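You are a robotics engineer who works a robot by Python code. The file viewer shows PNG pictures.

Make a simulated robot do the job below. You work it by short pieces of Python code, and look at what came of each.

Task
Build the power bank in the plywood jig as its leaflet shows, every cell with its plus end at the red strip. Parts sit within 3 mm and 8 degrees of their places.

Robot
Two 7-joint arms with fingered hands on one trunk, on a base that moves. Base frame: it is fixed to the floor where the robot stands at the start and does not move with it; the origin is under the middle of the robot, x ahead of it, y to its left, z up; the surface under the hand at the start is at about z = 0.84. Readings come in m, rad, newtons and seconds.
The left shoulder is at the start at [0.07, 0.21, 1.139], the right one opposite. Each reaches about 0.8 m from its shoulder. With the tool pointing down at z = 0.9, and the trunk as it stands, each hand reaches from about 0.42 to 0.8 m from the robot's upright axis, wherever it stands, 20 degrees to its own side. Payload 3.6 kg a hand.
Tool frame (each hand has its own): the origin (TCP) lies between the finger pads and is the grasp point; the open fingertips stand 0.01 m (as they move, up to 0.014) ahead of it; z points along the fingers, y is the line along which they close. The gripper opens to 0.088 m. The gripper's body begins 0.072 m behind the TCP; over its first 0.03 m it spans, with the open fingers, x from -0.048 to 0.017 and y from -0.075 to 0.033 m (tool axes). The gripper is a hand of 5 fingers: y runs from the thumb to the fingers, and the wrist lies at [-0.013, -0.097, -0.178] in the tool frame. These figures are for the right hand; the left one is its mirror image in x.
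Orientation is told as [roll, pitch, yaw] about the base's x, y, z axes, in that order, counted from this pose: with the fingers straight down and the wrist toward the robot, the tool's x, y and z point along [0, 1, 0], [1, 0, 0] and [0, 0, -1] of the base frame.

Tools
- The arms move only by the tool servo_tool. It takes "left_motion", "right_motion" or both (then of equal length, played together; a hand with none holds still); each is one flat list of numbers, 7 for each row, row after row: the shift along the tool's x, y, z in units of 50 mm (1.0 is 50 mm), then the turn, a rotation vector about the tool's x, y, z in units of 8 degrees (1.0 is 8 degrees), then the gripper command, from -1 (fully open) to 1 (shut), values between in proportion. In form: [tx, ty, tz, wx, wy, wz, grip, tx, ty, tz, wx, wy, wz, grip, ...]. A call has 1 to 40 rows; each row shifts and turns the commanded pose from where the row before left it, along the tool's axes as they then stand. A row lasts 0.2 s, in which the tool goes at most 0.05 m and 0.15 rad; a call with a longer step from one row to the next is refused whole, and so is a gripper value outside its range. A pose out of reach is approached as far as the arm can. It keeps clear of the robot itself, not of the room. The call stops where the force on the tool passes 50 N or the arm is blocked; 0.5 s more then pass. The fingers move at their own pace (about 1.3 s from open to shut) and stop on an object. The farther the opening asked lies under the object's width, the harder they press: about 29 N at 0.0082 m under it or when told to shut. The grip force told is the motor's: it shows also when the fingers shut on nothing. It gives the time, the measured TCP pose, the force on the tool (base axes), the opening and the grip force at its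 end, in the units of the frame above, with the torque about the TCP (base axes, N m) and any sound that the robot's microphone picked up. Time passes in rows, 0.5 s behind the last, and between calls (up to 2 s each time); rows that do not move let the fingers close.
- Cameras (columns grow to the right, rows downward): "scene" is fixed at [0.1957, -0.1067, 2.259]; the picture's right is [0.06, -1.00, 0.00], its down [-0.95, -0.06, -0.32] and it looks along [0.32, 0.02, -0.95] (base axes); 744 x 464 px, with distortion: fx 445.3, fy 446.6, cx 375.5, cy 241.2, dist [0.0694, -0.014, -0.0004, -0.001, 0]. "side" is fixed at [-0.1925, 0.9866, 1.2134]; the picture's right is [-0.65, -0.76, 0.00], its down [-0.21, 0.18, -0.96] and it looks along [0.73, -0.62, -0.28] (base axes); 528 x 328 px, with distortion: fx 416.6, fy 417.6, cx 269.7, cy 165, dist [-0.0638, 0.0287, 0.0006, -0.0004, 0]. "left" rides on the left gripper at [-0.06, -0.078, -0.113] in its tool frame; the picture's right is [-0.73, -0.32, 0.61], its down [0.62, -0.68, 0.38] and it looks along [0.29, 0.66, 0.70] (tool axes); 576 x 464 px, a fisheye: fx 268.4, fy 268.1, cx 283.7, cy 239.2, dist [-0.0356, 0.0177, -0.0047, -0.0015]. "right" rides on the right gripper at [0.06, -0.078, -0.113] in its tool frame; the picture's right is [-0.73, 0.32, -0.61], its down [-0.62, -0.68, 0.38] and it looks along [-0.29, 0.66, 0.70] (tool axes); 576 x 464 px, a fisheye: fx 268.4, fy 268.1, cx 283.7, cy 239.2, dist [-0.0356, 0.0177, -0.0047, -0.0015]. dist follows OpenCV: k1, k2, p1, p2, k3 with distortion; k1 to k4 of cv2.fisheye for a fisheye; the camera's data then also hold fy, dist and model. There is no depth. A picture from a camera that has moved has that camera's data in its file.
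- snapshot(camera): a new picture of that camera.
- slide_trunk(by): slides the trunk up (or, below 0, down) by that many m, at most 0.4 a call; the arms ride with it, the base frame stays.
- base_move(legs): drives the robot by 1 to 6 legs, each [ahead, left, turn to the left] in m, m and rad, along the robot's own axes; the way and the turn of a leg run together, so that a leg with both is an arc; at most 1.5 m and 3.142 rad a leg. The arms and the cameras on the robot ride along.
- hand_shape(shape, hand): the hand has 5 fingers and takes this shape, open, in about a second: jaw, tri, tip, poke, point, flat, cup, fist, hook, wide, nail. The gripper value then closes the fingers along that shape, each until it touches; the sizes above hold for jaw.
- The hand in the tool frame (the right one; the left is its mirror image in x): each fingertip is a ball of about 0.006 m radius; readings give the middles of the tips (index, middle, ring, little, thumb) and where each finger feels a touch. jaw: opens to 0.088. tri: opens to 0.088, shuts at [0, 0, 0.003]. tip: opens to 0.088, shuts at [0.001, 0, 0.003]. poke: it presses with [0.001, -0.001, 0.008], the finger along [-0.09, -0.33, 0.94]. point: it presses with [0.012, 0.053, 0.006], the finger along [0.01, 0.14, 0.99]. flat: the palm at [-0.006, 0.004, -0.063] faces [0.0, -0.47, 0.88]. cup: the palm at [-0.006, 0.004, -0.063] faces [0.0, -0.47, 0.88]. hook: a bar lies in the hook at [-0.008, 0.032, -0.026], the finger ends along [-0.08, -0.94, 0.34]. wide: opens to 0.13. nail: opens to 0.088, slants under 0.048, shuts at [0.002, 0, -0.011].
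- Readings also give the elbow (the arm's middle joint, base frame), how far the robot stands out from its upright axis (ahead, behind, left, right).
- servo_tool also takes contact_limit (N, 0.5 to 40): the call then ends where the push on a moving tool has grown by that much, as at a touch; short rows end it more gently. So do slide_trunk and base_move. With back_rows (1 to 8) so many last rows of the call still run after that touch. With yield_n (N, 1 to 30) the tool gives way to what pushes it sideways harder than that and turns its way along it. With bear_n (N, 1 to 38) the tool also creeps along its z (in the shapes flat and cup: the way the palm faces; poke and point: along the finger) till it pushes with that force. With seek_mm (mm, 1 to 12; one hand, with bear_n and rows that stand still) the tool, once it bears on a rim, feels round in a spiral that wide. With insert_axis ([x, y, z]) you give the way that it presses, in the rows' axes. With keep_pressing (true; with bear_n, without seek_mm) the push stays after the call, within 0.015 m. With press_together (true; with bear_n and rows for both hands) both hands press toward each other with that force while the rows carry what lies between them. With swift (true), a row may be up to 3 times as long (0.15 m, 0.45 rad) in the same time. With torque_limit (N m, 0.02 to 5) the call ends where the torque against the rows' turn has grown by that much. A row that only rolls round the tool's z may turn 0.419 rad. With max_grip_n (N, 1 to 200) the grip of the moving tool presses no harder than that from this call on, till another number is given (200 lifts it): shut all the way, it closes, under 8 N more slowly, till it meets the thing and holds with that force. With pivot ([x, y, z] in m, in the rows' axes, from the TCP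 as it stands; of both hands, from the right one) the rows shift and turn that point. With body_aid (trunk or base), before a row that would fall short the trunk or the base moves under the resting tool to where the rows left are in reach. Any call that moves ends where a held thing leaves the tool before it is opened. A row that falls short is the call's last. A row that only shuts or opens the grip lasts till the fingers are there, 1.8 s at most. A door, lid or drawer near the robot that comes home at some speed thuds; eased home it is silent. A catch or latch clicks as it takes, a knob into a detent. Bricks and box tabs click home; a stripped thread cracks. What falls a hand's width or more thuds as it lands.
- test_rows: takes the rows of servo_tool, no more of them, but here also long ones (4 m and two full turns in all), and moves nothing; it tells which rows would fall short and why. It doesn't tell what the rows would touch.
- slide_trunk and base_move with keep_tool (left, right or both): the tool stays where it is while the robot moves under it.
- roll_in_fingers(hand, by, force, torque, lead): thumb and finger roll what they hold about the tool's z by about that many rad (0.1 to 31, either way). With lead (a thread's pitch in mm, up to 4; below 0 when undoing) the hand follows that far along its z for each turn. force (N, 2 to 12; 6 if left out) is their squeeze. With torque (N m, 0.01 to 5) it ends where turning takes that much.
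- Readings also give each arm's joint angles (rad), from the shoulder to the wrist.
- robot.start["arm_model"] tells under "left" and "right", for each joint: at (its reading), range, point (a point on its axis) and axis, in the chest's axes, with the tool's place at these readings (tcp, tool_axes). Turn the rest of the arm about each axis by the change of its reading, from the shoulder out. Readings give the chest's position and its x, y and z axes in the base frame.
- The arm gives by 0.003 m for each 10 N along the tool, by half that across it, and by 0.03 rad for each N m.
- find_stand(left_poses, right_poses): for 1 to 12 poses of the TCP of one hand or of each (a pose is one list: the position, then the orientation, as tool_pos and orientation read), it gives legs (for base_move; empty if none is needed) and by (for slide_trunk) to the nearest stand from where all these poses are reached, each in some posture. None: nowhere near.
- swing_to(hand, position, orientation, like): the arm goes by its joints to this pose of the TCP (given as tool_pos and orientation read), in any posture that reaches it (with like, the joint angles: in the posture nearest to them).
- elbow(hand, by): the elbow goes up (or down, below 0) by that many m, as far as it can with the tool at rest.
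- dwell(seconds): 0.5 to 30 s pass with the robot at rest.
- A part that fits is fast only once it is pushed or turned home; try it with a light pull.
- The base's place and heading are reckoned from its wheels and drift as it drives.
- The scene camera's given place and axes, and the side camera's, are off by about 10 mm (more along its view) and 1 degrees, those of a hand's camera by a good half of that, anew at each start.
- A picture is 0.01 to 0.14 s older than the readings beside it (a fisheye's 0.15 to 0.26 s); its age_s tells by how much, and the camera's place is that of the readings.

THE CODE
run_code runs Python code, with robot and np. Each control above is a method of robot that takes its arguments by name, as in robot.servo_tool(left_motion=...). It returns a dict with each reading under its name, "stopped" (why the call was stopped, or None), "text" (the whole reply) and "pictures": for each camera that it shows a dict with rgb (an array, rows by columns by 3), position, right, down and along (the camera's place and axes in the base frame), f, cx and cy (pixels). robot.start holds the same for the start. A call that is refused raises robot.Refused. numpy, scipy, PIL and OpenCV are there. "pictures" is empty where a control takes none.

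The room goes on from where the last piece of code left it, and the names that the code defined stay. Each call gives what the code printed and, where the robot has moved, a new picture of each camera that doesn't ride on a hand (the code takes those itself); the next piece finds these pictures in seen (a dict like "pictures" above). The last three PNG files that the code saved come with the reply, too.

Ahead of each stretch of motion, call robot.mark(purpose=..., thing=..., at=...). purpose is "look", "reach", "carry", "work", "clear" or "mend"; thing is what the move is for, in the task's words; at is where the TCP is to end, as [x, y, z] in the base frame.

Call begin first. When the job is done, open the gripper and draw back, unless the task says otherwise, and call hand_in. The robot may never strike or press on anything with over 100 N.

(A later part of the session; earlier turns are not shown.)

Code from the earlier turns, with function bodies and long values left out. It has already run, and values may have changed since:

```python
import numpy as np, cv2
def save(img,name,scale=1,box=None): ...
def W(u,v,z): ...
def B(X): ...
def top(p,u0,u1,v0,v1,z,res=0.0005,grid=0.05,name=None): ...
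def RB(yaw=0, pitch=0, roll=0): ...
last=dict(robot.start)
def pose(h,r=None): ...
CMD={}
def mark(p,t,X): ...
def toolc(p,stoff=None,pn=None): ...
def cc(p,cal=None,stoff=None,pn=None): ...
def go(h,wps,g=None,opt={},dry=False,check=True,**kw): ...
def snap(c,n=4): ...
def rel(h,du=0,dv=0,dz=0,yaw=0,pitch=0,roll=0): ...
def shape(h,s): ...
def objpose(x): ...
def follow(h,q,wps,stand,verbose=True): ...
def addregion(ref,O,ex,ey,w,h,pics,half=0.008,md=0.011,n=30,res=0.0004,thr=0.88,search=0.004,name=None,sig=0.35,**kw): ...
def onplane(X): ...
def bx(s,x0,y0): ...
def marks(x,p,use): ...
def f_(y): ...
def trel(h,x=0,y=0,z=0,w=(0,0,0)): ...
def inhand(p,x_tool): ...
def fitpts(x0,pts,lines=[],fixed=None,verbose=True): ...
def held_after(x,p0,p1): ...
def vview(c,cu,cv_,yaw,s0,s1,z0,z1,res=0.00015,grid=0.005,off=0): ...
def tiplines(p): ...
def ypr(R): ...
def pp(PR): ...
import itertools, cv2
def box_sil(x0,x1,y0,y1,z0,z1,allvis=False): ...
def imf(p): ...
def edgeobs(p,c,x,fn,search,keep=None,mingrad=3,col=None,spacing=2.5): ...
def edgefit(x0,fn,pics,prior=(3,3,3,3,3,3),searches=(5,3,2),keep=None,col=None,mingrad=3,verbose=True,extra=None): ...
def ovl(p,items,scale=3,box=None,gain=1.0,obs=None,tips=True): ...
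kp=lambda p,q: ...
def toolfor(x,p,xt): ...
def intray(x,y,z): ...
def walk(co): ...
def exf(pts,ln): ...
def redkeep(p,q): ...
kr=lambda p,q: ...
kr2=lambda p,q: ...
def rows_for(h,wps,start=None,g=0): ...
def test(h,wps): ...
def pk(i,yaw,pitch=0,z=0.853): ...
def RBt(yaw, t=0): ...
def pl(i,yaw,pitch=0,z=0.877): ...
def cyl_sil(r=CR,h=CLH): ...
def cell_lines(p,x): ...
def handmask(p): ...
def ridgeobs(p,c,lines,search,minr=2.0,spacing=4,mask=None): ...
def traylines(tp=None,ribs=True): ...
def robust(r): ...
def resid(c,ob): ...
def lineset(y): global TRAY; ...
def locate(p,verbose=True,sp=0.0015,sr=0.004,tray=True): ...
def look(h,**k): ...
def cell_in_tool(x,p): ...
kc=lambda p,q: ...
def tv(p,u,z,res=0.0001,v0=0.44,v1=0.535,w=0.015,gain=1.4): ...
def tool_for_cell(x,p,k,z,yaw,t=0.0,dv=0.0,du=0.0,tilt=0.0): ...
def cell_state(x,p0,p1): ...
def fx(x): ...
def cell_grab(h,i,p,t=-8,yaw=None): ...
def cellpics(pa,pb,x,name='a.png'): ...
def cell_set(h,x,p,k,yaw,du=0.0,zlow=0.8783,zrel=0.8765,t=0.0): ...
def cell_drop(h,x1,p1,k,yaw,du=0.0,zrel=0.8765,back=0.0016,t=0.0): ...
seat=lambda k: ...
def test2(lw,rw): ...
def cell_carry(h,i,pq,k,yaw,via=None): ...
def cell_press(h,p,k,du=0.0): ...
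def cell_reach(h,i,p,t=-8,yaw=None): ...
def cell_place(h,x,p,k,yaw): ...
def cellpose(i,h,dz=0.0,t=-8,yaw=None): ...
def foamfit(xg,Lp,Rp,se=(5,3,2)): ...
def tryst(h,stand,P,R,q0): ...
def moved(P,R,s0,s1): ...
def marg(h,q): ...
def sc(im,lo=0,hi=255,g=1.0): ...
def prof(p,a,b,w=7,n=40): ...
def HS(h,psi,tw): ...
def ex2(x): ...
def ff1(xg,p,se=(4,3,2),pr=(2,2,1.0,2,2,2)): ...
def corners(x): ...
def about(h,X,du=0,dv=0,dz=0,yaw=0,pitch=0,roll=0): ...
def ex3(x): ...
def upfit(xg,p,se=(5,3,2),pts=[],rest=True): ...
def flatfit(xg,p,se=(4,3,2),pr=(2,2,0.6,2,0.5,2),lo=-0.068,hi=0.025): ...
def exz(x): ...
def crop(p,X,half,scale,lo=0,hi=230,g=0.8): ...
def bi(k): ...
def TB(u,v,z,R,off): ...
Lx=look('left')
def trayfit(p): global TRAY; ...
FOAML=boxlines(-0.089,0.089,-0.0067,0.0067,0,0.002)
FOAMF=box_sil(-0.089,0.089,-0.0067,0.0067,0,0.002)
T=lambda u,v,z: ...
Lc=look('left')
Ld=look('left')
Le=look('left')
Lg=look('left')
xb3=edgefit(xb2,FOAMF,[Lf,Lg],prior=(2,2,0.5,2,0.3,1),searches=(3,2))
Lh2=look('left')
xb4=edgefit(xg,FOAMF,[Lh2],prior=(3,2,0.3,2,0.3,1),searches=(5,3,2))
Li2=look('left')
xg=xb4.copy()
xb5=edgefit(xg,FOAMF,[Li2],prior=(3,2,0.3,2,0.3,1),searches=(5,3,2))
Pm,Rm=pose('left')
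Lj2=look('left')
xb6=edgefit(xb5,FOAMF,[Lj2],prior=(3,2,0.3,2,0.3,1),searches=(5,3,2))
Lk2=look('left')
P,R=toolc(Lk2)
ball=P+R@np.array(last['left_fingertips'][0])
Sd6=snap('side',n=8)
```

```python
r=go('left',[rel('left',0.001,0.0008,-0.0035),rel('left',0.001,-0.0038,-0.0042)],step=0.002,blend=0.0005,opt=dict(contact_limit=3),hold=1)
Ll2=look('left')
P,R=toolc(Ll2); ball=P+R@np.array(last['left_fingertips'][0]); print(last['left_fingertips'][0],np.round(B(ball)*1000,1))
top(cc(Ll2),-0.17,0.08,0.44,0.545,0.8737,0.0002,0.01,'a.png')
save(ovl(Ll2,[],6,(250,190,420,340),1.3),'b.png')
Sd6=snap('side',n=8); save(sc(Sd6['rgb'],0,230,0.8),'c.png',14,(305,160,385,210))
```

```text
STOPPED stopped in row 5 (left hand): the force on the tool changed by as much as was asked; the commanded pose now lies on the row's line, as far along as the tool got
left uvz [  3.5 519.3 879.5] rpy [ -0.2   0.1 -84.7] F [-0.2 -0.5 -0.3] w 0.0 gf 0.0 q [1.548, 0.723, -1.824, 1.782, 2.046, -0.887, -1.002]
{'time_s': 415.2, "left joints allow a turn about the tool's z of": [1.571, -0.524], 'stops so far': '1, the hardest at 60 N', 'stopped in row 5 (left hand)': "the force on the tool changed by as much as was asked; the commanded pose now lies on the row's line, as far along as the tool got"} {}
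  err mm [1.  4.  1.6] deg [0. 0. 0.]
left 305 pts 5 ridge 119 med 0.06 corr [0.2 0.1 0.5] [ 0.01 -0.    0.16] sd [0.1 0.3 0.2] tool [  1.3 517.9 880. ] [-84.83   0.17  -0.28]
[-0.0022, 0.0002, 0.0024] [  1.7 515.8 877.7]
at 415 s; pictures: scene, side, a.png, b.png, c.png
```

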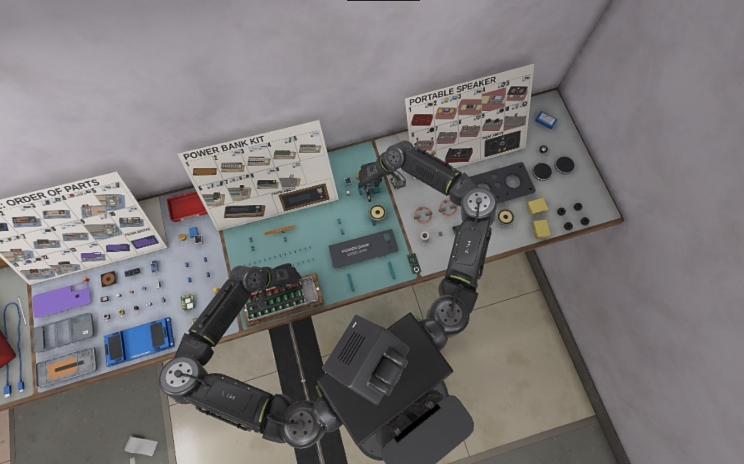

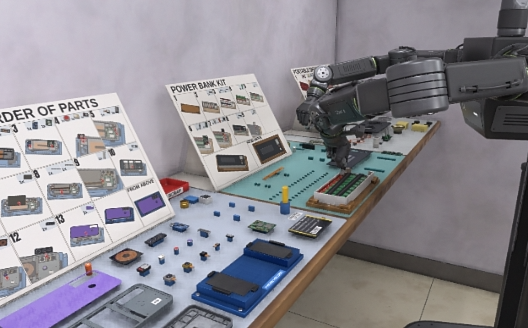

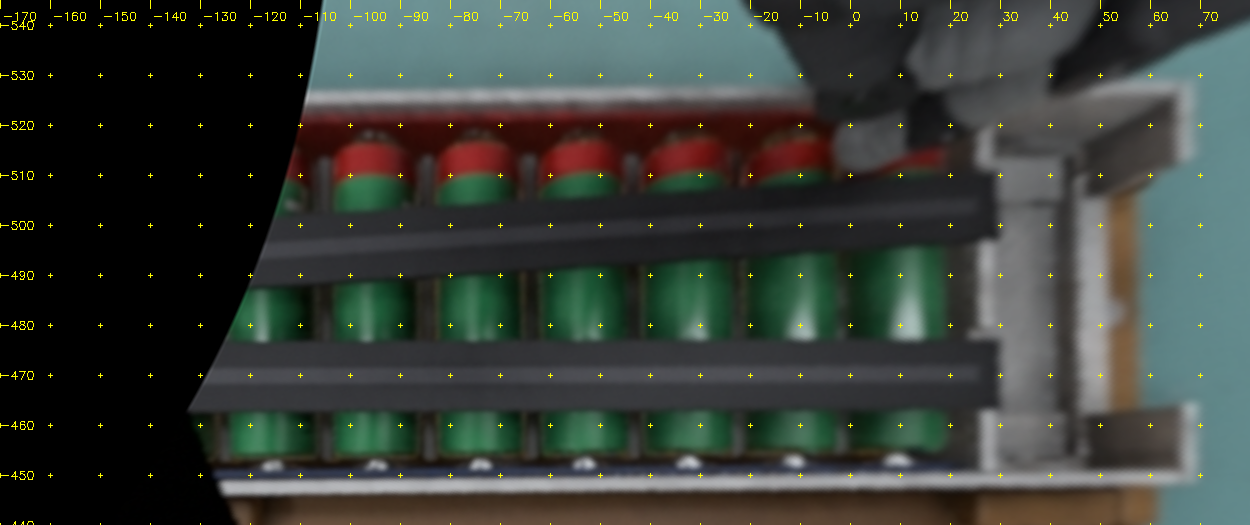

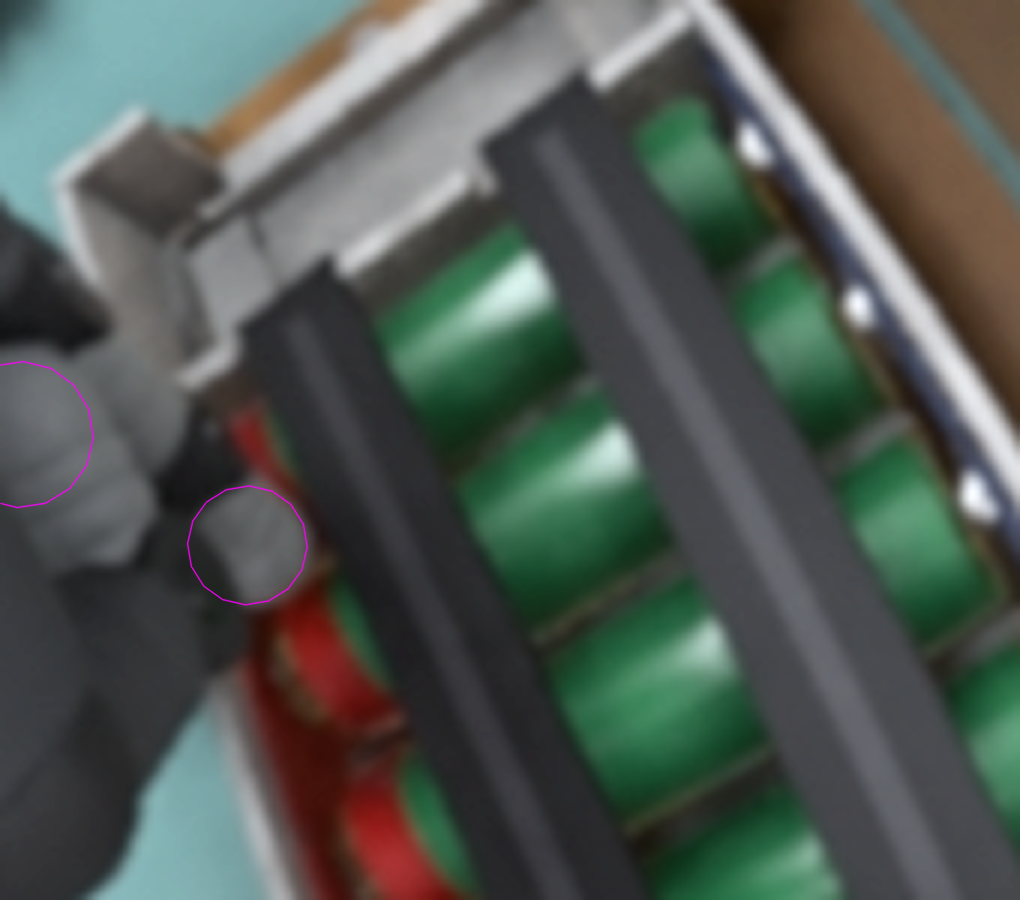

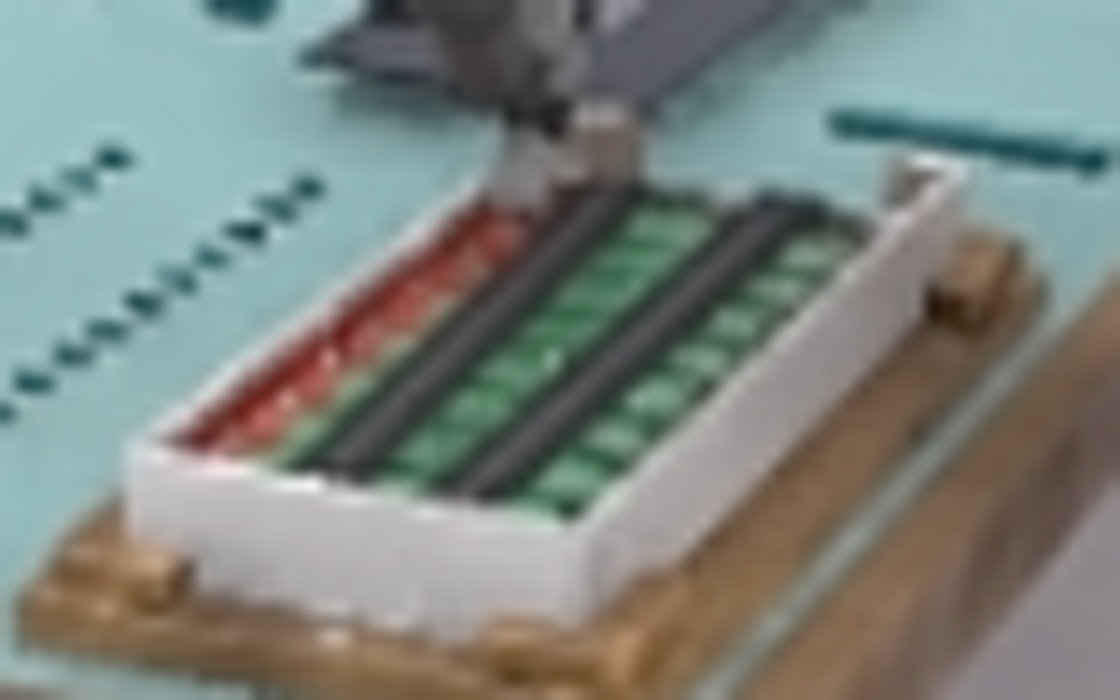

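```python
Pm,Rm=pose('left'); CMD['left']=(Pm,Rm)
r=go('left',[rel('left',0,0.001,0.004),rel('left',0,0.001,0.014)],step=0.005,blend=0.001)
off=W(0.0005,0.002,-0.0005)
r=go('left',[TB(-0.108,0.4835,0.893,RB(-86),off),TB(-0.108,0.4835,0.883,RB(-86),off)],step=0.022,blend=0.004,hold=1)
Lm2=look('left')
P,R=toolc(Lm2); ball=P+R@np.array(last['left_fingertips'][0]); print(last['left_fingertips'][0],np.round(B(ball)*1000,1))
top(cc(Lm2),-0.17,0.08,0.44,0.545,0.8737,0.0002,0.01,'a.png')
```

```text
left uvz [  2.1 521.3 892.9] rpy [ -0.2   0.1 -84.7] F [0.2 0.6 0.1] w 0.0 gf 0.0 q [1.569, 0.73, -1.806, 1.791, 2.058, -0.913, -0.988]
{'time_s': 416.4, "left joints allow a turn about the tool's z of": [1.396, -0.524], 'stops so far': '1, the hardest at 60 N'} {}
  err mm [-1.4  1.  -0.6] deg [0. 0. 0.]
left uvz [-110.   488.8  883.6] rpy [  0.   -0.1 -86. ] F [ 0.2 -1.3  0.1] w 0.0 gf 0.0 q [1.546, 0.988, -1.78, 1.745, 2.154, -1.089, -1.299]
{'time_s': 418.4, "left joints allow a turn about the tool's z of": [1.222, -3.665], 'stops so far': '1, the hardest at 60 N'} {}
  err mm [-1.8  1.1 -1.9] deg [ 0.   -0.06 -0.  ]
left 307 pts 5 ridge 98 med 0.12 corr [-1.2 -1.   1.6] [ 0.21 -0.1   0.19] sd [0.1 0.1 0.3] tool [-109.4  486.9  886.2] [-85.99  -0.02   0.14]
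[-0.0022, 0.0002, 0.0024] [-109.1  484.8  883.8]
at 418 s; pictures: scene, side, a.png
```

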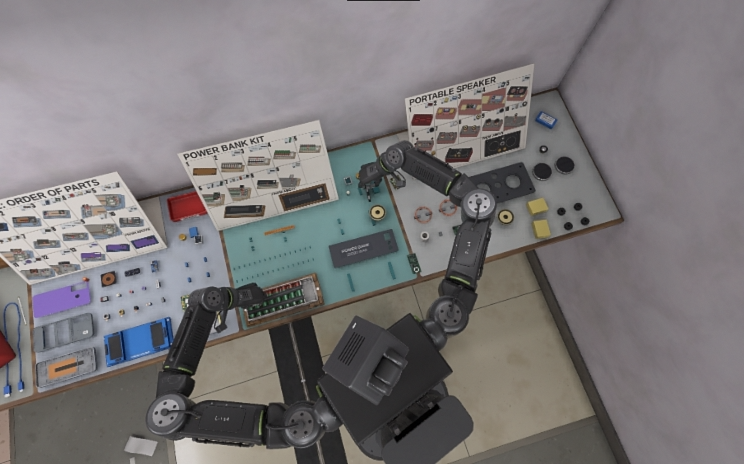

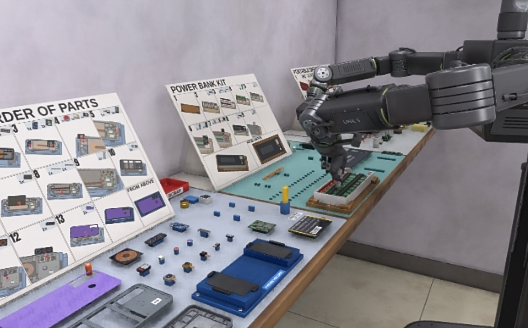

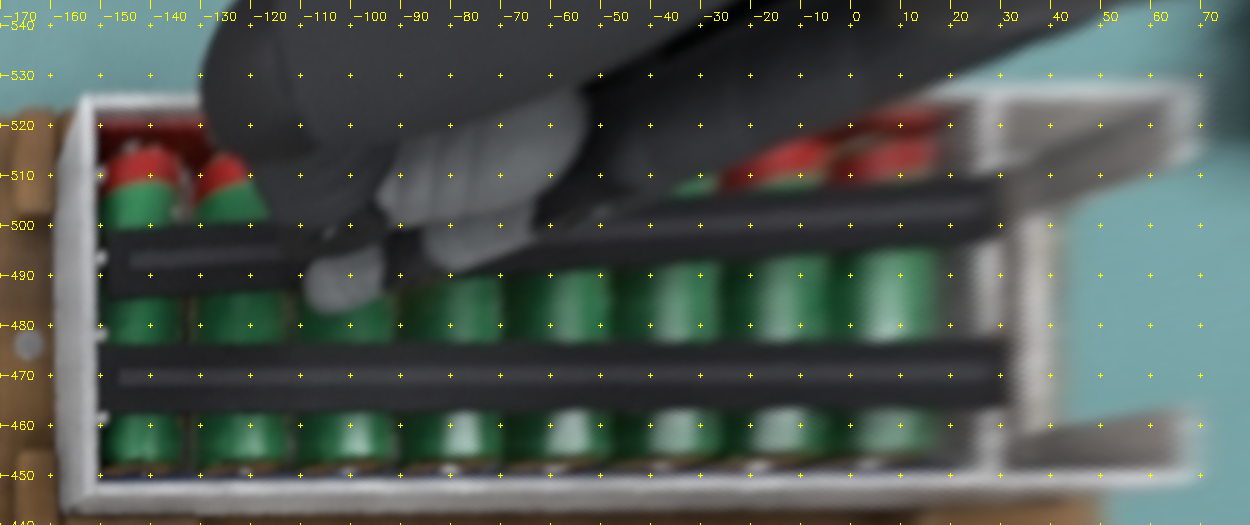

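```python
xa2=edgefit(np.array([-0.0607,0.470,0.872,0,0,0.3]),FOAMF,[Le,Lg,Lh2,Lj2,Ll2,Lm2],prior=(2,2,1.5,8,1,1),searches=(3,2,2)); corners(xa2)
X=W(0.027,0.470,0.874)
ims=[]
for p,h in ((Lg,30),(Ll2,24),(Lm2,14),(Lc,24),(Ld,24),(Lx,24)):
    im,b_=crop(p,X,h,1,0,220,0.7); ims.append(cv2.resize(im,(480,480),interpolation=cv2.INTER_CUBIC))
save(np.vstack([np.hstack(ims[:3]),np.hstack(ims[3:])]),'a.png')
```

```text
fit [-61.35 469.71 873.55   1.13  -0.76   0.06] sd [0.11 0.03 0.13 1.33 0.09 0.02] n [146, 171, 186, 217, 218, 163] med 0.35
  end -1 [array([-149.8,  463.3,  873.3]), array([-149.9,  475.9,  873.5])]
  end 1 [array([ 27.1, 463.5, 875.6]), array([ 27.1, 476.1, 875.9])]
at 418 s; pictures: a.png
```

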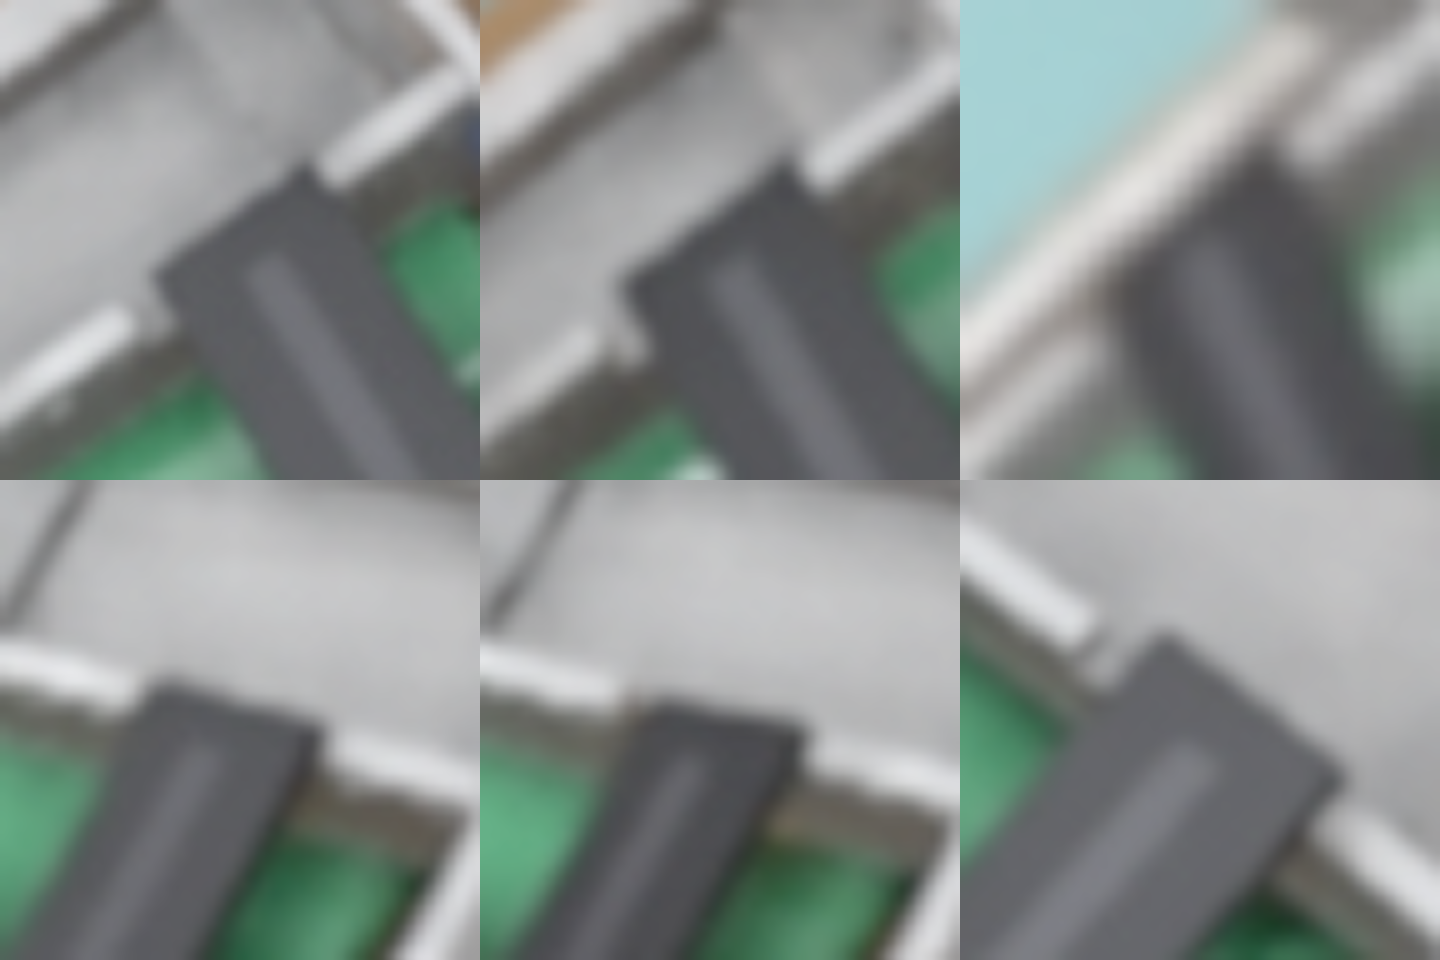

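```python
Pm,Rm=pose('left'); CMD['left']=(Pm,Rm)
r=go('left',[T(-0.1085,0.4830,0.8805),T(-0.1085,0.4830,0.8765),T(-0.1085,0.4905,0.876)],step=0.003,blend=0.001,opt=dict(contact_limit=4),hold=1)
Ln2=look('left')
P,R=toolc(Ln2); ball=P+R@np.array(last['left_fingertips'][0]); print(last['left_fingertips'][0],np.round(B(ball)*1000,1))
top(cc(Ln2),-0.17,0.08,0.44,0.545,0.8737,0.0002,0.01,'a.png')
top(cc(Ln2),-0.17,-0.08,0.44,0.545,0.8737,0.00012,0.01,'b.png')
```

```text
left uvz [-107.1  494.9  876.8] rpy [ -0.1  -0.1 -86. ] F [ 0.1  0.2 -0.8] w 0.0 gf 0.0 q [1.525, 0.965, -1.778, 1.716, 2.15, -1.082, -1.309]
{'time_s': 420.2, "left joints allow a turn about the tool's z of": [1.222, -3.665], 'stops so far': '1, the hardest at 60 N'} {}
  err mm [2.3 0.4 1. ] deg [-0.06 -0.   -0.  ]
left 308 pts 5 ridge 106 med 0.12 corr [-1.6 -1.3  0.3] [ 0.17 -0.13  0.14] sd [0.1 0.1 0.3] tool [-108.4  492.1  877.6] [-86.01   0.06   0.04]
[-0.0022, 0.0002, 0.0024] [-108.   489.9  875.2]
at 420 s; pictures: scene, side, a.png, b.png
```

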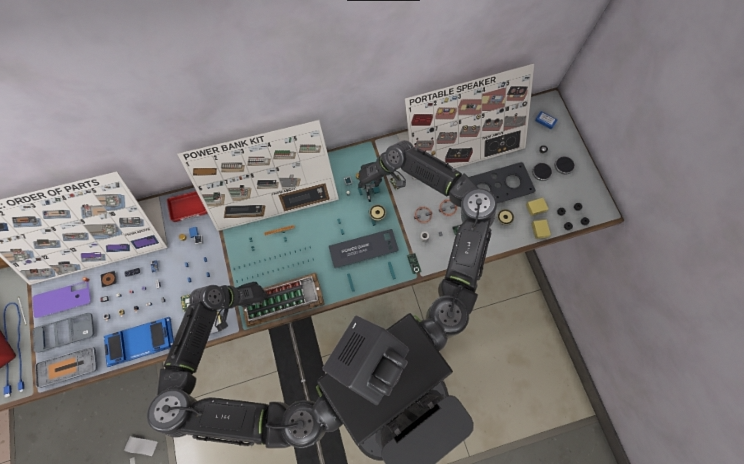

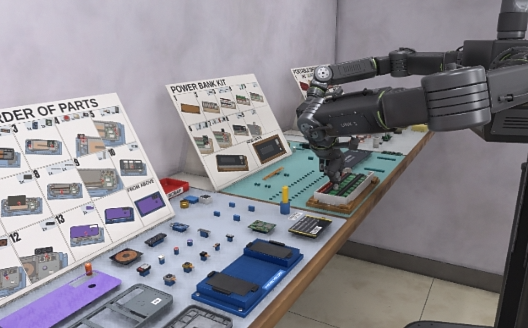

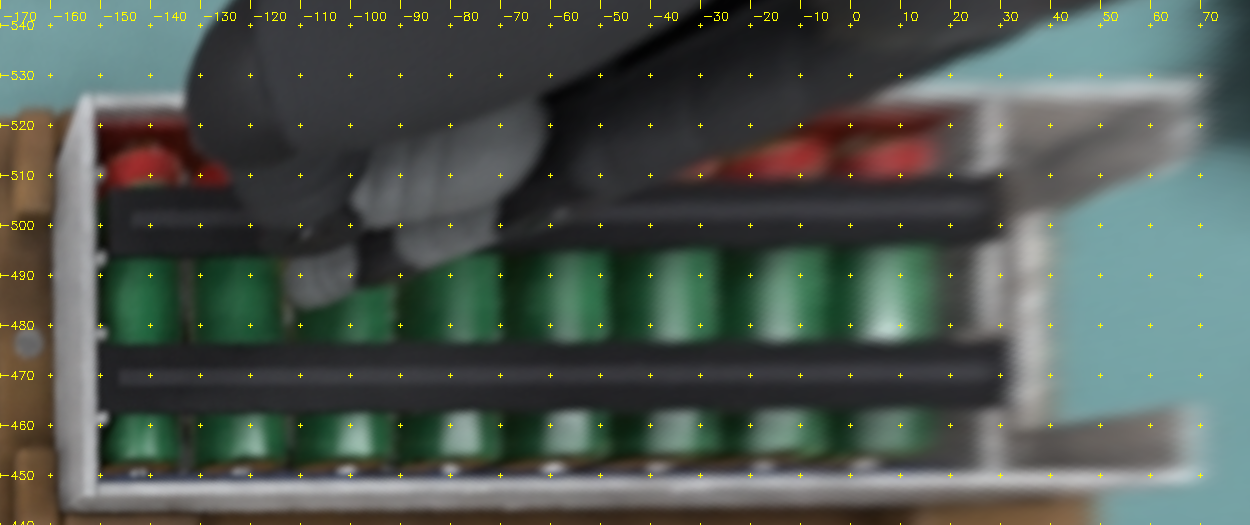

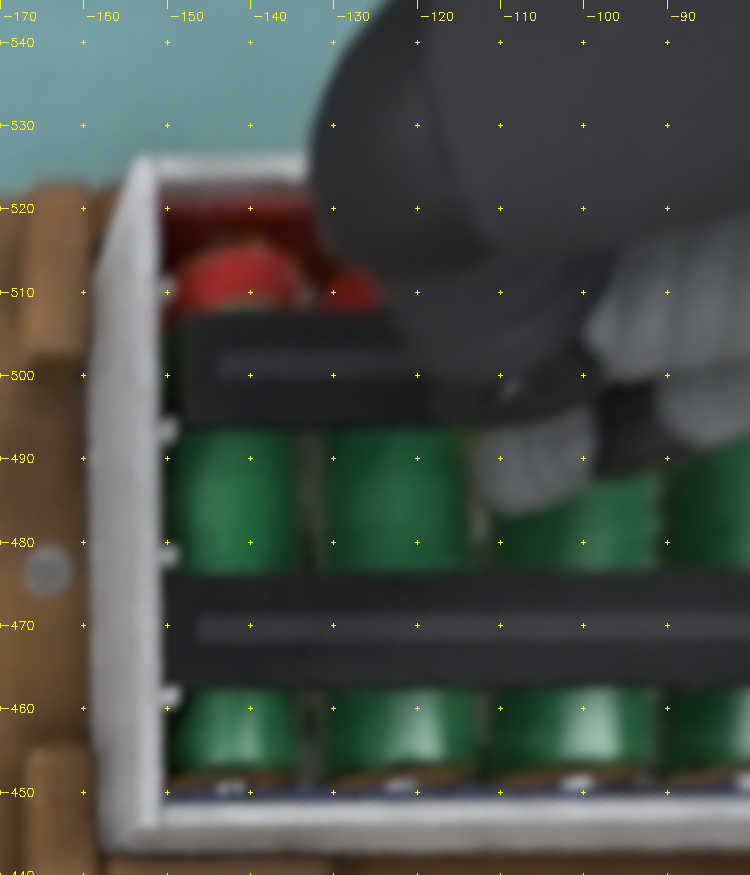

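```python
r=go('left',[rel('left',0,0.0008,0),rel('left',0,-0.001,0.004),rel('left',0,-0.001,0.012)],step=0.003,blend=0.0003)
mark('work','second foam strip',W(-0.073,0.505,0.882))
Pm,Rm=pose('left'); CMD['left']=(Pm,Rm)
r=go('left',[TB(-0.074,0.5025,0.888,RB(-86),off),TB(-0.074,0.5025,0.883,RB(-86),off)],step=0.012,blend=0.003,hold=1)
Lo2=look('left')
P,R=toolc(Lo2); ball=P+R@np.array(last['left_fingertips'][0]); print(last['left_fingertips'][0],np.round(B(ball)*1000,1))
top(cc(Lo2),-0.17,0.08,0.44,0.545,0.8737,0.0002,0.01,'a.png')
d=np.array([-0.074,0.5025])-B(ball)[:2]
r=go('left',[rel('left',d[0],d[1],-0.002),rel('left',d[0],d[1],-0.011)],step=0.003,opt=dict(contact_limit=10))
Lp2=look('left')
P,R=toolc(Lp2); ball=P+R@np.array(last['left_fingertips'][0]); print(last['left_fingertips'][0],np.round(B(ball)*1000,1))
top(cc(Lp2),-0.17,0.08,0.44,0.545,0.8737,0.0002,0.01,'b.png')
```

```text
left uvz [-107.4  493.2  889.8] rpy [  0.   -0.1 -86. ] F [-0.8  0.4  0.5] w 0.0 gf 0.0 q [1.546, 0.977, -1.765, 1.733, 2.154, -1.103, -1.288]
{'time_s': 422.0, "left joints allow a turn about the tool's z of": [1.047, -3.665], 'stops so far': '1, the hardest at 60 N'} {}
  err mm [ 2.  -0.3  2. ] deg [0. 0. 0.]
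left uvz [-75.3 507.1 884.6] rpy [ -0.1  -0.1 -86. ] F [-0.  -0.3 -0.1] w 0.0 gf 0.0 q [1.527, 0.895, -1.754, 1.731, 2.122, -1.056, -1.213]
{'time_s': 423.5, "left joints allow a turn about the tool's z of": [1.222, -3.665], 'stops so far': '1, the hardest at 60 N'} {}
  err mm [-1.1  0.5 -0.9] deg [-0.05 -0.06 -0.  ]
left 309 pts 4 ridge 130 med 0.17 corr [-0.7 -1.9  0.7] [ 0.24 -0.12  0.17] sd [0.1 0.1 0.2] tool [-75.7 505.8 885.8] [-85.98   0.16   0.1 ]
[-0.0022, 0.0002, 0.0024] [-75.4 503.6 883.4]
STOPPED stopped in row 5 (left hand): the force on the tool changed by as much as was asked; the commanded pose now lies on the row's line, as far along as the tool got
left uvz [-74.3 506.4 881.4] rpy [ -0.1  -0.1 -86. ] F [-1.3 -0.8  2. ] w 0.0 gf 0.1 q [1.517, 0.895, -1.751, 1.737, 2.114, -1.051, -1.21]
{'time_s': 425.1, "left joints allow a turn about the tool's z of": [1.222, -3.665], 'heard': 'snap', 'stops so far': '1, the hardest at 60 N', 'stopped in row 5 (left hand)': "the force on the tool changed by as much as was asked; the commanded pose now lies on the row's line, as far along as the tool got"} {'left_touch': [[-0.0036, 0.0023, 0.0089], None, None, None, None]}
  err mm [-1.5  0.9  6.9] deg [-0.05 -0.06 -0.  ]
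no matches
left 310 pts 0 ridge 130 med 0.11 corr [ 0.7 -2.7 -1.4] [ 0.3  -0.01  0.23] sd [0.1 0.1 0.2] tool [-73.7 504.6 881.7] [-86.05   0.28   0.02]
[-0.0019, -0.0009, 0.0025] [-74.4 502.6 879.2]
at 425 s; pictures: scene, side, a.png, b.png
```

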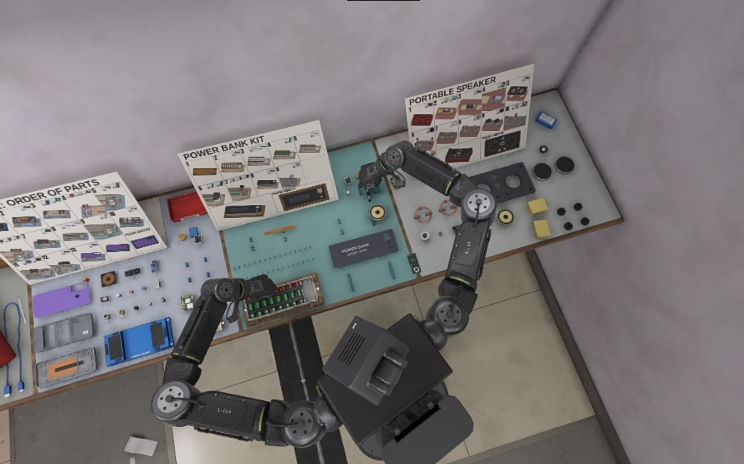

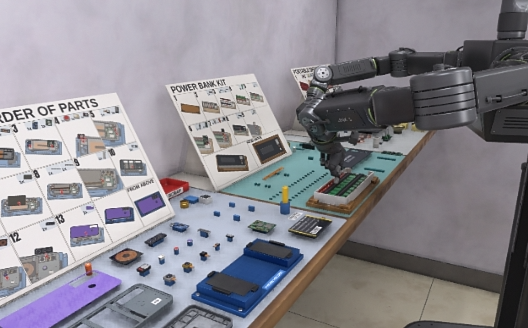

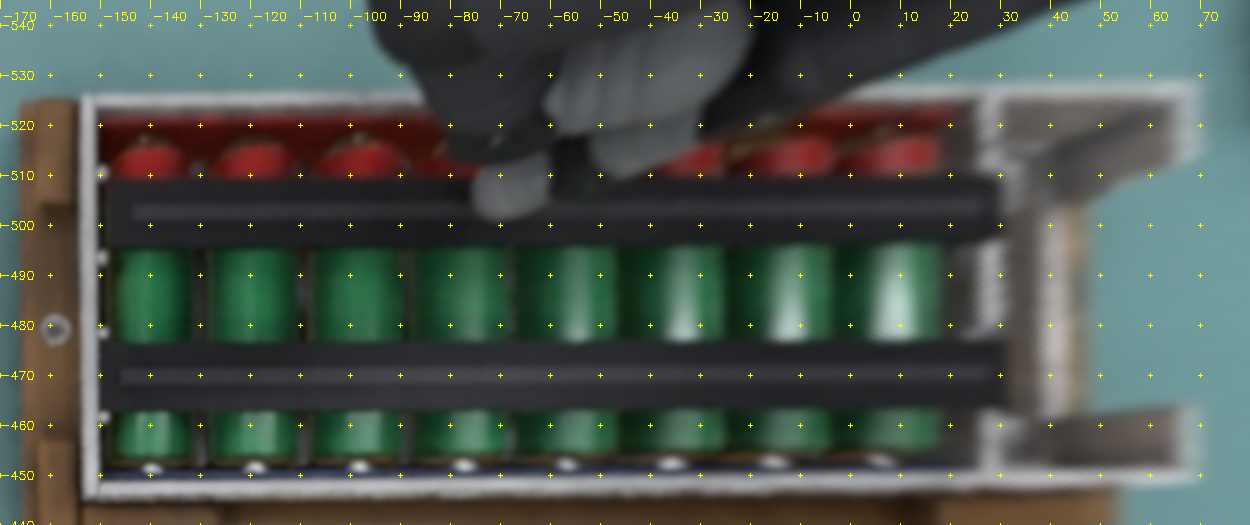

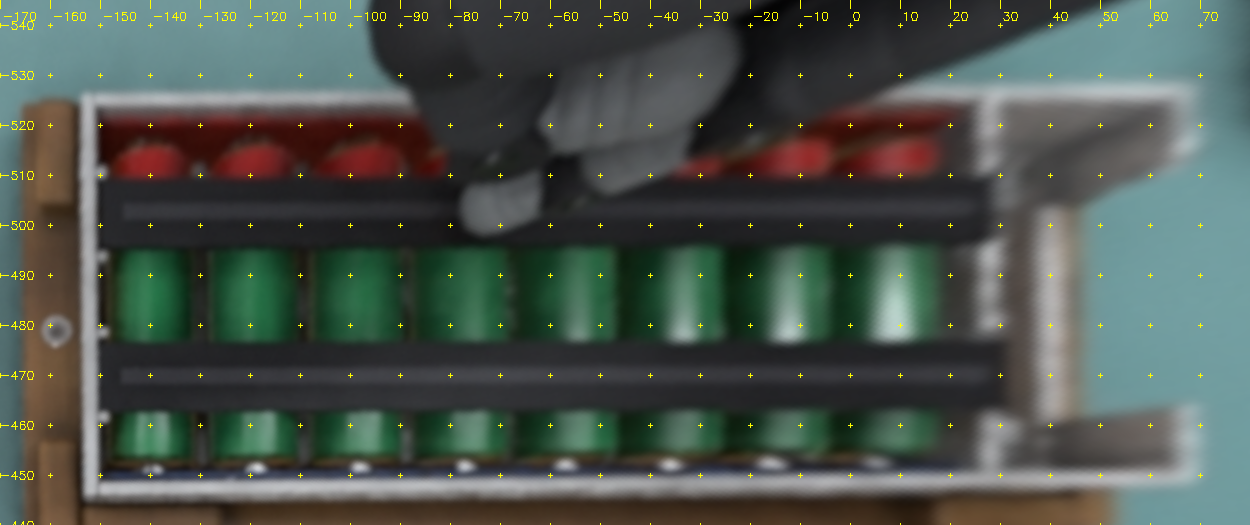

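```python
Pm,Rm=pose('left'); CMD['left']=(Pm,Rm)
mark('mend','first foam strip',W(0.002,0.461,0.880))
r=go('left',[rel('left',0,0,0.004),rel('left',0,0,0.011)],step=0.005,blend=0.001)
r=go('left',[TB(0.0025,0.4565,0.891,RB(-86),off),TB(0.0025,0.4565,0.8835,RB(-86),off)],step=0.02,blend=0.004,hold=1)
Lq2=look('left')
P,R=toolc(Lq2); ball=P+R@np.array(last['left_fingertips'][0]); print(last['left_fingertips'][0],np.round(B(ball)*1000,1))
top(cc(Lq2),-0.1,0.08,0.44,0.545,0.8737,0.00015,0.01,'a.png')
```

```text
left uvz [-74.7 505.4 891.1] rpy [ -0.1  -0.1 -86. ] F [-0.2 -0.2  1.2] w 0.0 gf 0.2 q [1.531, 0.901, -1.738, 1.747, 2.117, -1.066, -1.196]
{'time_s': 426.3, "left joints allow a turn about the tool's z of": [1.222, -3.665], 'stops so far': '1, the hardest at 60 N'} {}
  err mm [-0.5 -1.  -1.3] deg [0. 0. 0.]
left uvz [  1.6 460.3 886.6] rpy [  0.    0.1 -86. ] F [-0.  -0.1 -0.2] w 0.0 gf 0.0 q [1.578, 0.883, -1.819, 2.042, 1.962, -0.88, -0.892]
{'time_s': 428.1, "left joints allow a turn about the tool's z of": [2.443, -3.491], 'stops so far': '1, the hardest at 60 N'} {}
  err mm [-0.7 -0.4  0.6] deg [-0.    0.06 -0.  ]
no matches
left 311 pts 0 ridge 71 med 0.07 corr [-0.8  0.6  1.3] [ 0.05 -0.12  0.21] sd [0.5 0.8 0.5] tool [  0.  458.7 887.9] [-86.06   0.01   0.14]
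[-0.0022, -0.0005, 0.0038] [ -0.3 456.5 884.1]
at 428 s; pictures: scene, side, a.png
```

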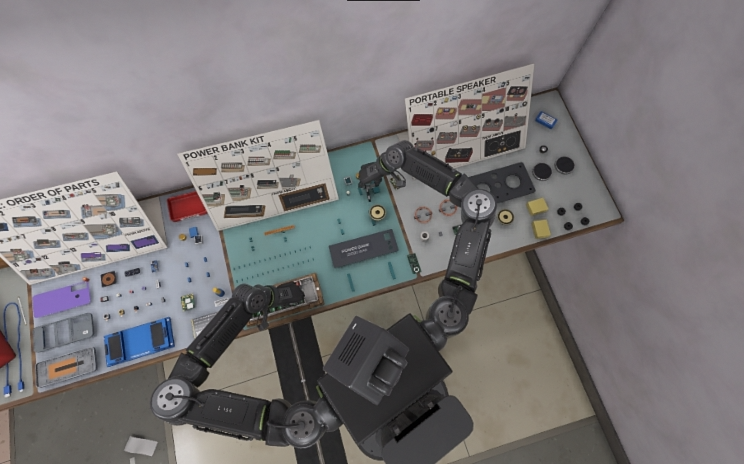

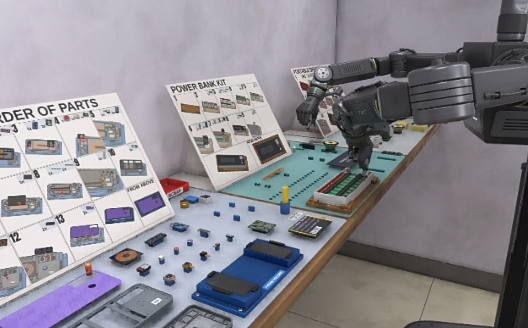

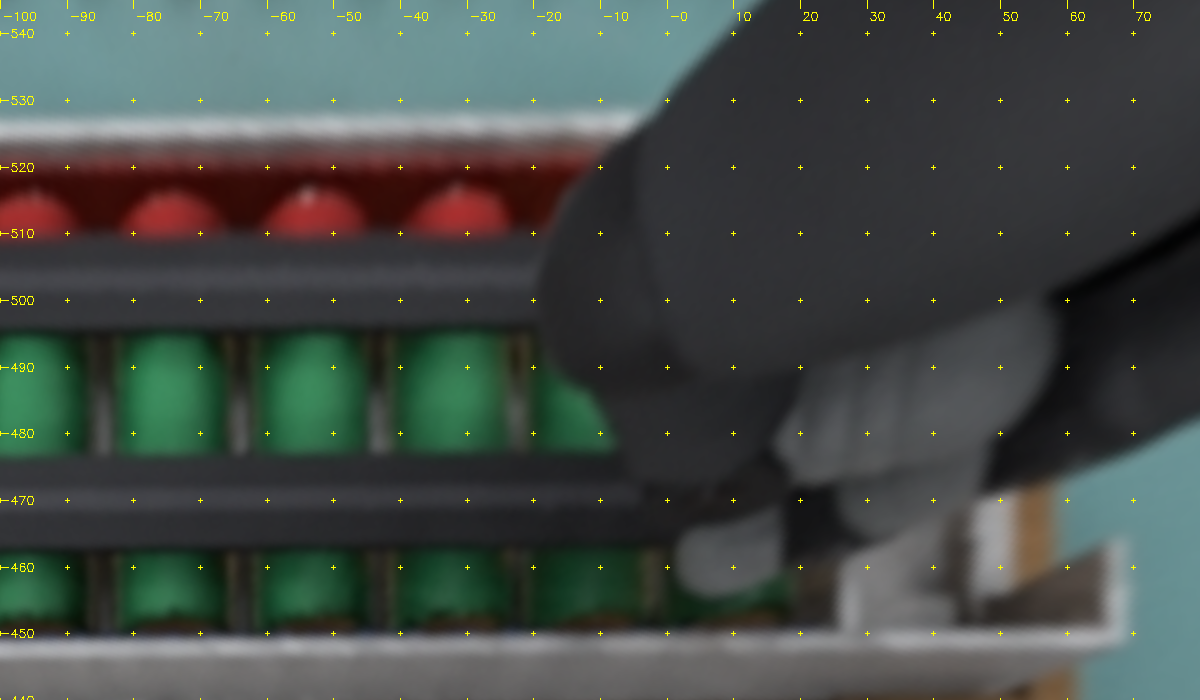

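```python
Pm,Rm=pose('left'); CMD['left']=(Pm,Rm)
r=go('left',[T(0.002,0.4563,0.881),T(0.002,0.4563,0.8772),T(0.002,0.4600,0.8768)],step=0.002,blend=0.0005,opt=dict(contact_limit=3),hold=1)
Lr2=look('left')
P,R=toolc(Lr2); ball=P+R@np.array(last['left_fingertips'][0]); print(last['left_fingertips'][0],np.round(B(ball)*1000,1))
top(cc(Lr2),-0.12,0.08,0.44,0.545,0.8737,0.00015,0.01,'a.png')
Sd7=snap('side',n=8); save(sc(Sd7['rgb'],0,230,0.8),'c.png',14,(305,160,385,210))
```

```text
left uvz [  6.5 462.5 878.3] rpy [ -0.1  -0.1 -86. ] F [ 0.3 -0.6 -0.1] w 0.0 gf 0.0 q [1.559, 0.866, -1.82, 2.025, 1.95, -0.867, -0.895]
{'time_s': 430.4, "left joints allow a turn about the tool's z of": [2.443, -3.491], 'stops so far': '1, the hardest at 60 N'} {}
  err mm [ 2.5 -1.4 -1. ] deg [-0.05 -0.12  0.  ]
left 312 pts 8 ridge 72 med 0.06 corr [-1.2 -0.1  1.8] [ 0.1  -0.1   0.21] sd [0.5 0.7 0.5] tool [  3.2 461.4 879.5] [-85.94  -0.    -0.03]
[-0.0025, 0.001, 0.0023] [  4.3 459.  877.2]
at 430 s; pictures: scene, side, a.png, c.png
```

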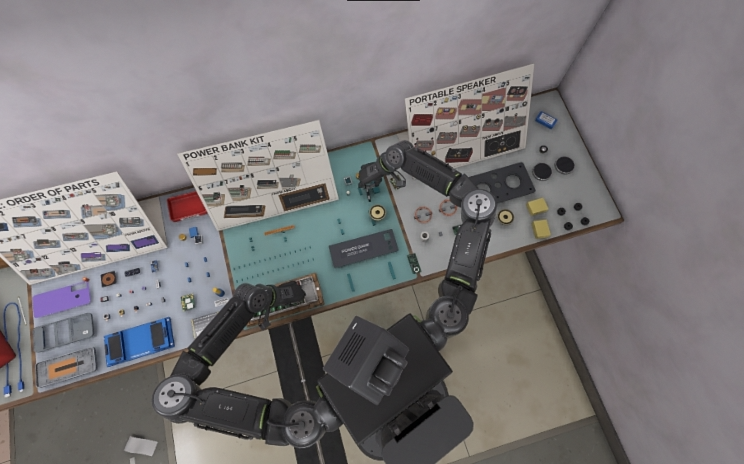

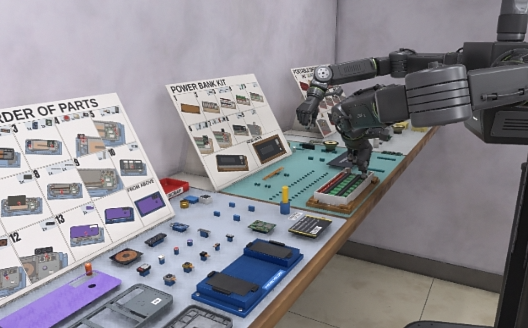

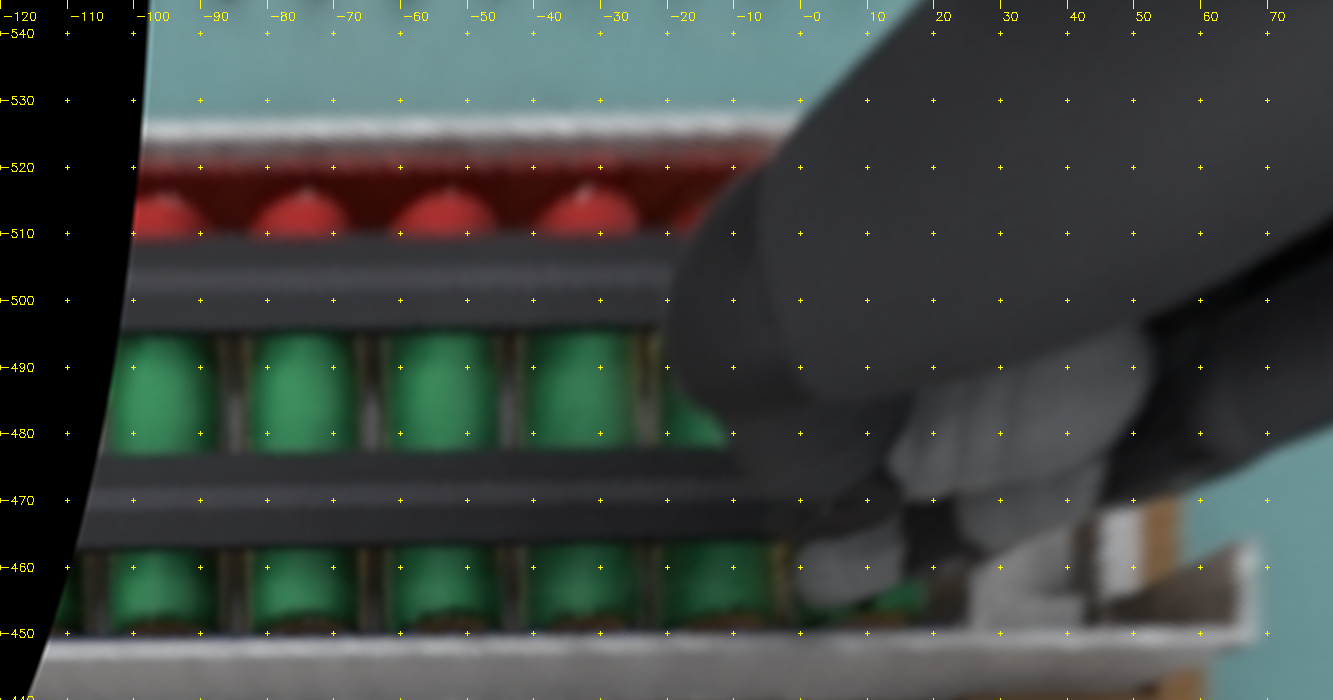

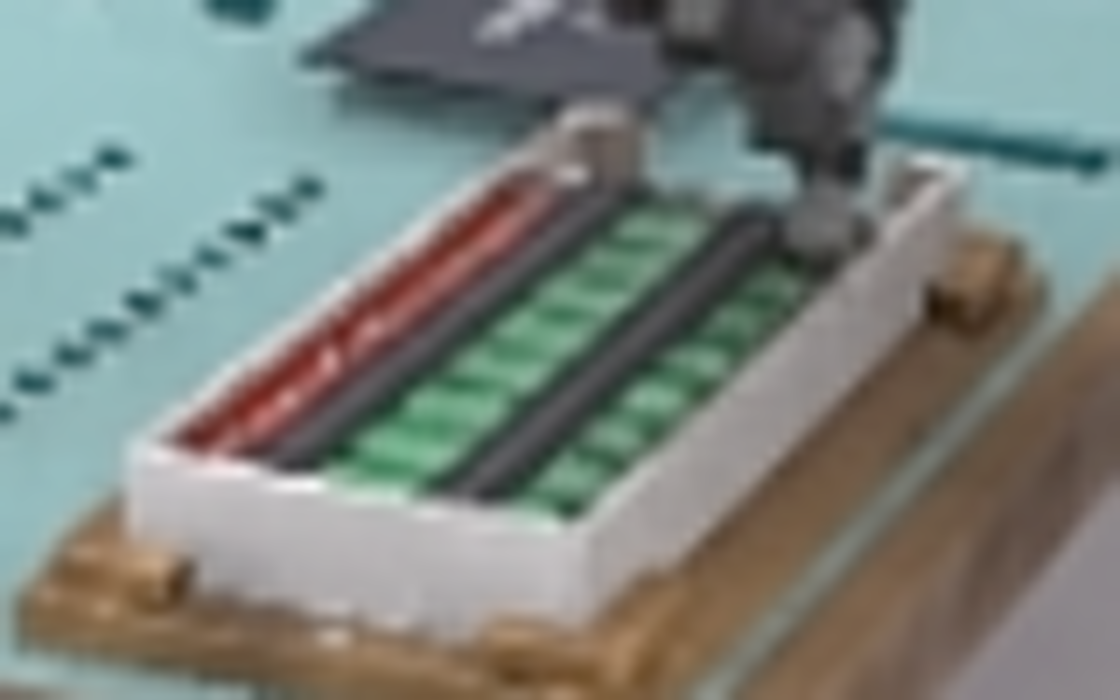

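```python
Pm,Rm=pose('left'); CMD['left']=(Pm,Rm)
mark('work','first foam strip',W(-0.03,0.475,0.882))
r=go('left',[rel('left',0,-0.001,0.004),rel('left',0,-0.001,0.012)],step=0.005,blend=0.001)
r=go('left',[TB(-0.030,0.471,0.889,RB(-86),off),TB(-0.030,0.471,0.8835,RB(-86),off)],step=0.012,blend=0.003)
r=go('left',[rel('left',0,0,-0.011)],step=0.003,opt=dict(contact_limit=10))
Ls2=look('left')
P,R=toolc(Ls2); ball=P+R@np.array(last['left_fingertips'][0]); print(last['left_fingertips'][0],np.round(B(ball)*1000,1))
top(cc(Ls2),-0.17,0.08,0.44,0.545,0.8737,0.0002,0.01,'b.png')
```

```text
left uvz [  5.7 462.9 889.9] rpy [ -0.1  -0.1 -86. ] F [ 0.7  0.4 -0.3] w 0.0 gf 0.1 q [1.576, 0.873, -1.805, 2.037, 1.963, -0.887, -0.881]
{'time_s': 431.7, "left joints allow a turn about the tool's z of": [2.443, -3.491], 'stops so far': '1, the hardest at 60 N'} {}
  err mm [-0.8  1.4 -0.4] deg [0. 0. 0.]
left uvz [-32.1 477.3 884.6] rpy [  0.5   0.1 -86. ] F [-0.7  0.4 -0.1] w 0.0 gf 0.1 q [1.545, 0.918, -1.772, 1.944, 2.016, -0.955, -1.025]
{'time_s': 433.3, "left joints allow a turn about the tool's z of": [2.269, -3.491], 'stops so far': '1, the hardest at 60 N'} {}
  err mm [-2.   2.1 -1.4] deg [ 0.45  0.09 -0.  ]
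STOPPED stopped in row 5 (left hand): the force on the tool changed by as much as was asked; the commanded pose now lies on the row's line, as far along as the tool got
left uvz [-31.1 476.7 882.3] rpy [  0.4   0.1 -86. ] F [-0.4 -1.6  3.3] w 0.0 gf 0.1 q [1.532, 0.915, -1.768, 1.939, 2.011, -0.953, -1.025]
{'time_s': 434.9, "left joints allow a turn about the tool's z of": [2.269, -3.491], 'heard': 'snap', 'stops so far': '1, the hardest at 60 N', 'stopped in row 5 (left hand)': "the force on the tool changed by as much as was asked; the commanded pose now lies on the row's line, as far along as the tool got"} {'left_touch': [[-0.0042, 0.0004, 0.0099], None, None, None, None]}
  err mm [-1.   1.5  7.3] deg [ 0.4   0.09 -0.  ]
left 314 pts 5 ridge 112 med 0.06 corr [-1.2  0.3  0.8] [ 0.1  -0.01  0.24] sd [0.4 0.6 0.4] tool [-32.4 474.4 882.7] [-86.01   0.16   0.43]
[-0.002, 0.0002, 0.0018] [-32.  472.4 880.8]
at 435 s; pictures: scene, side, b.png
```

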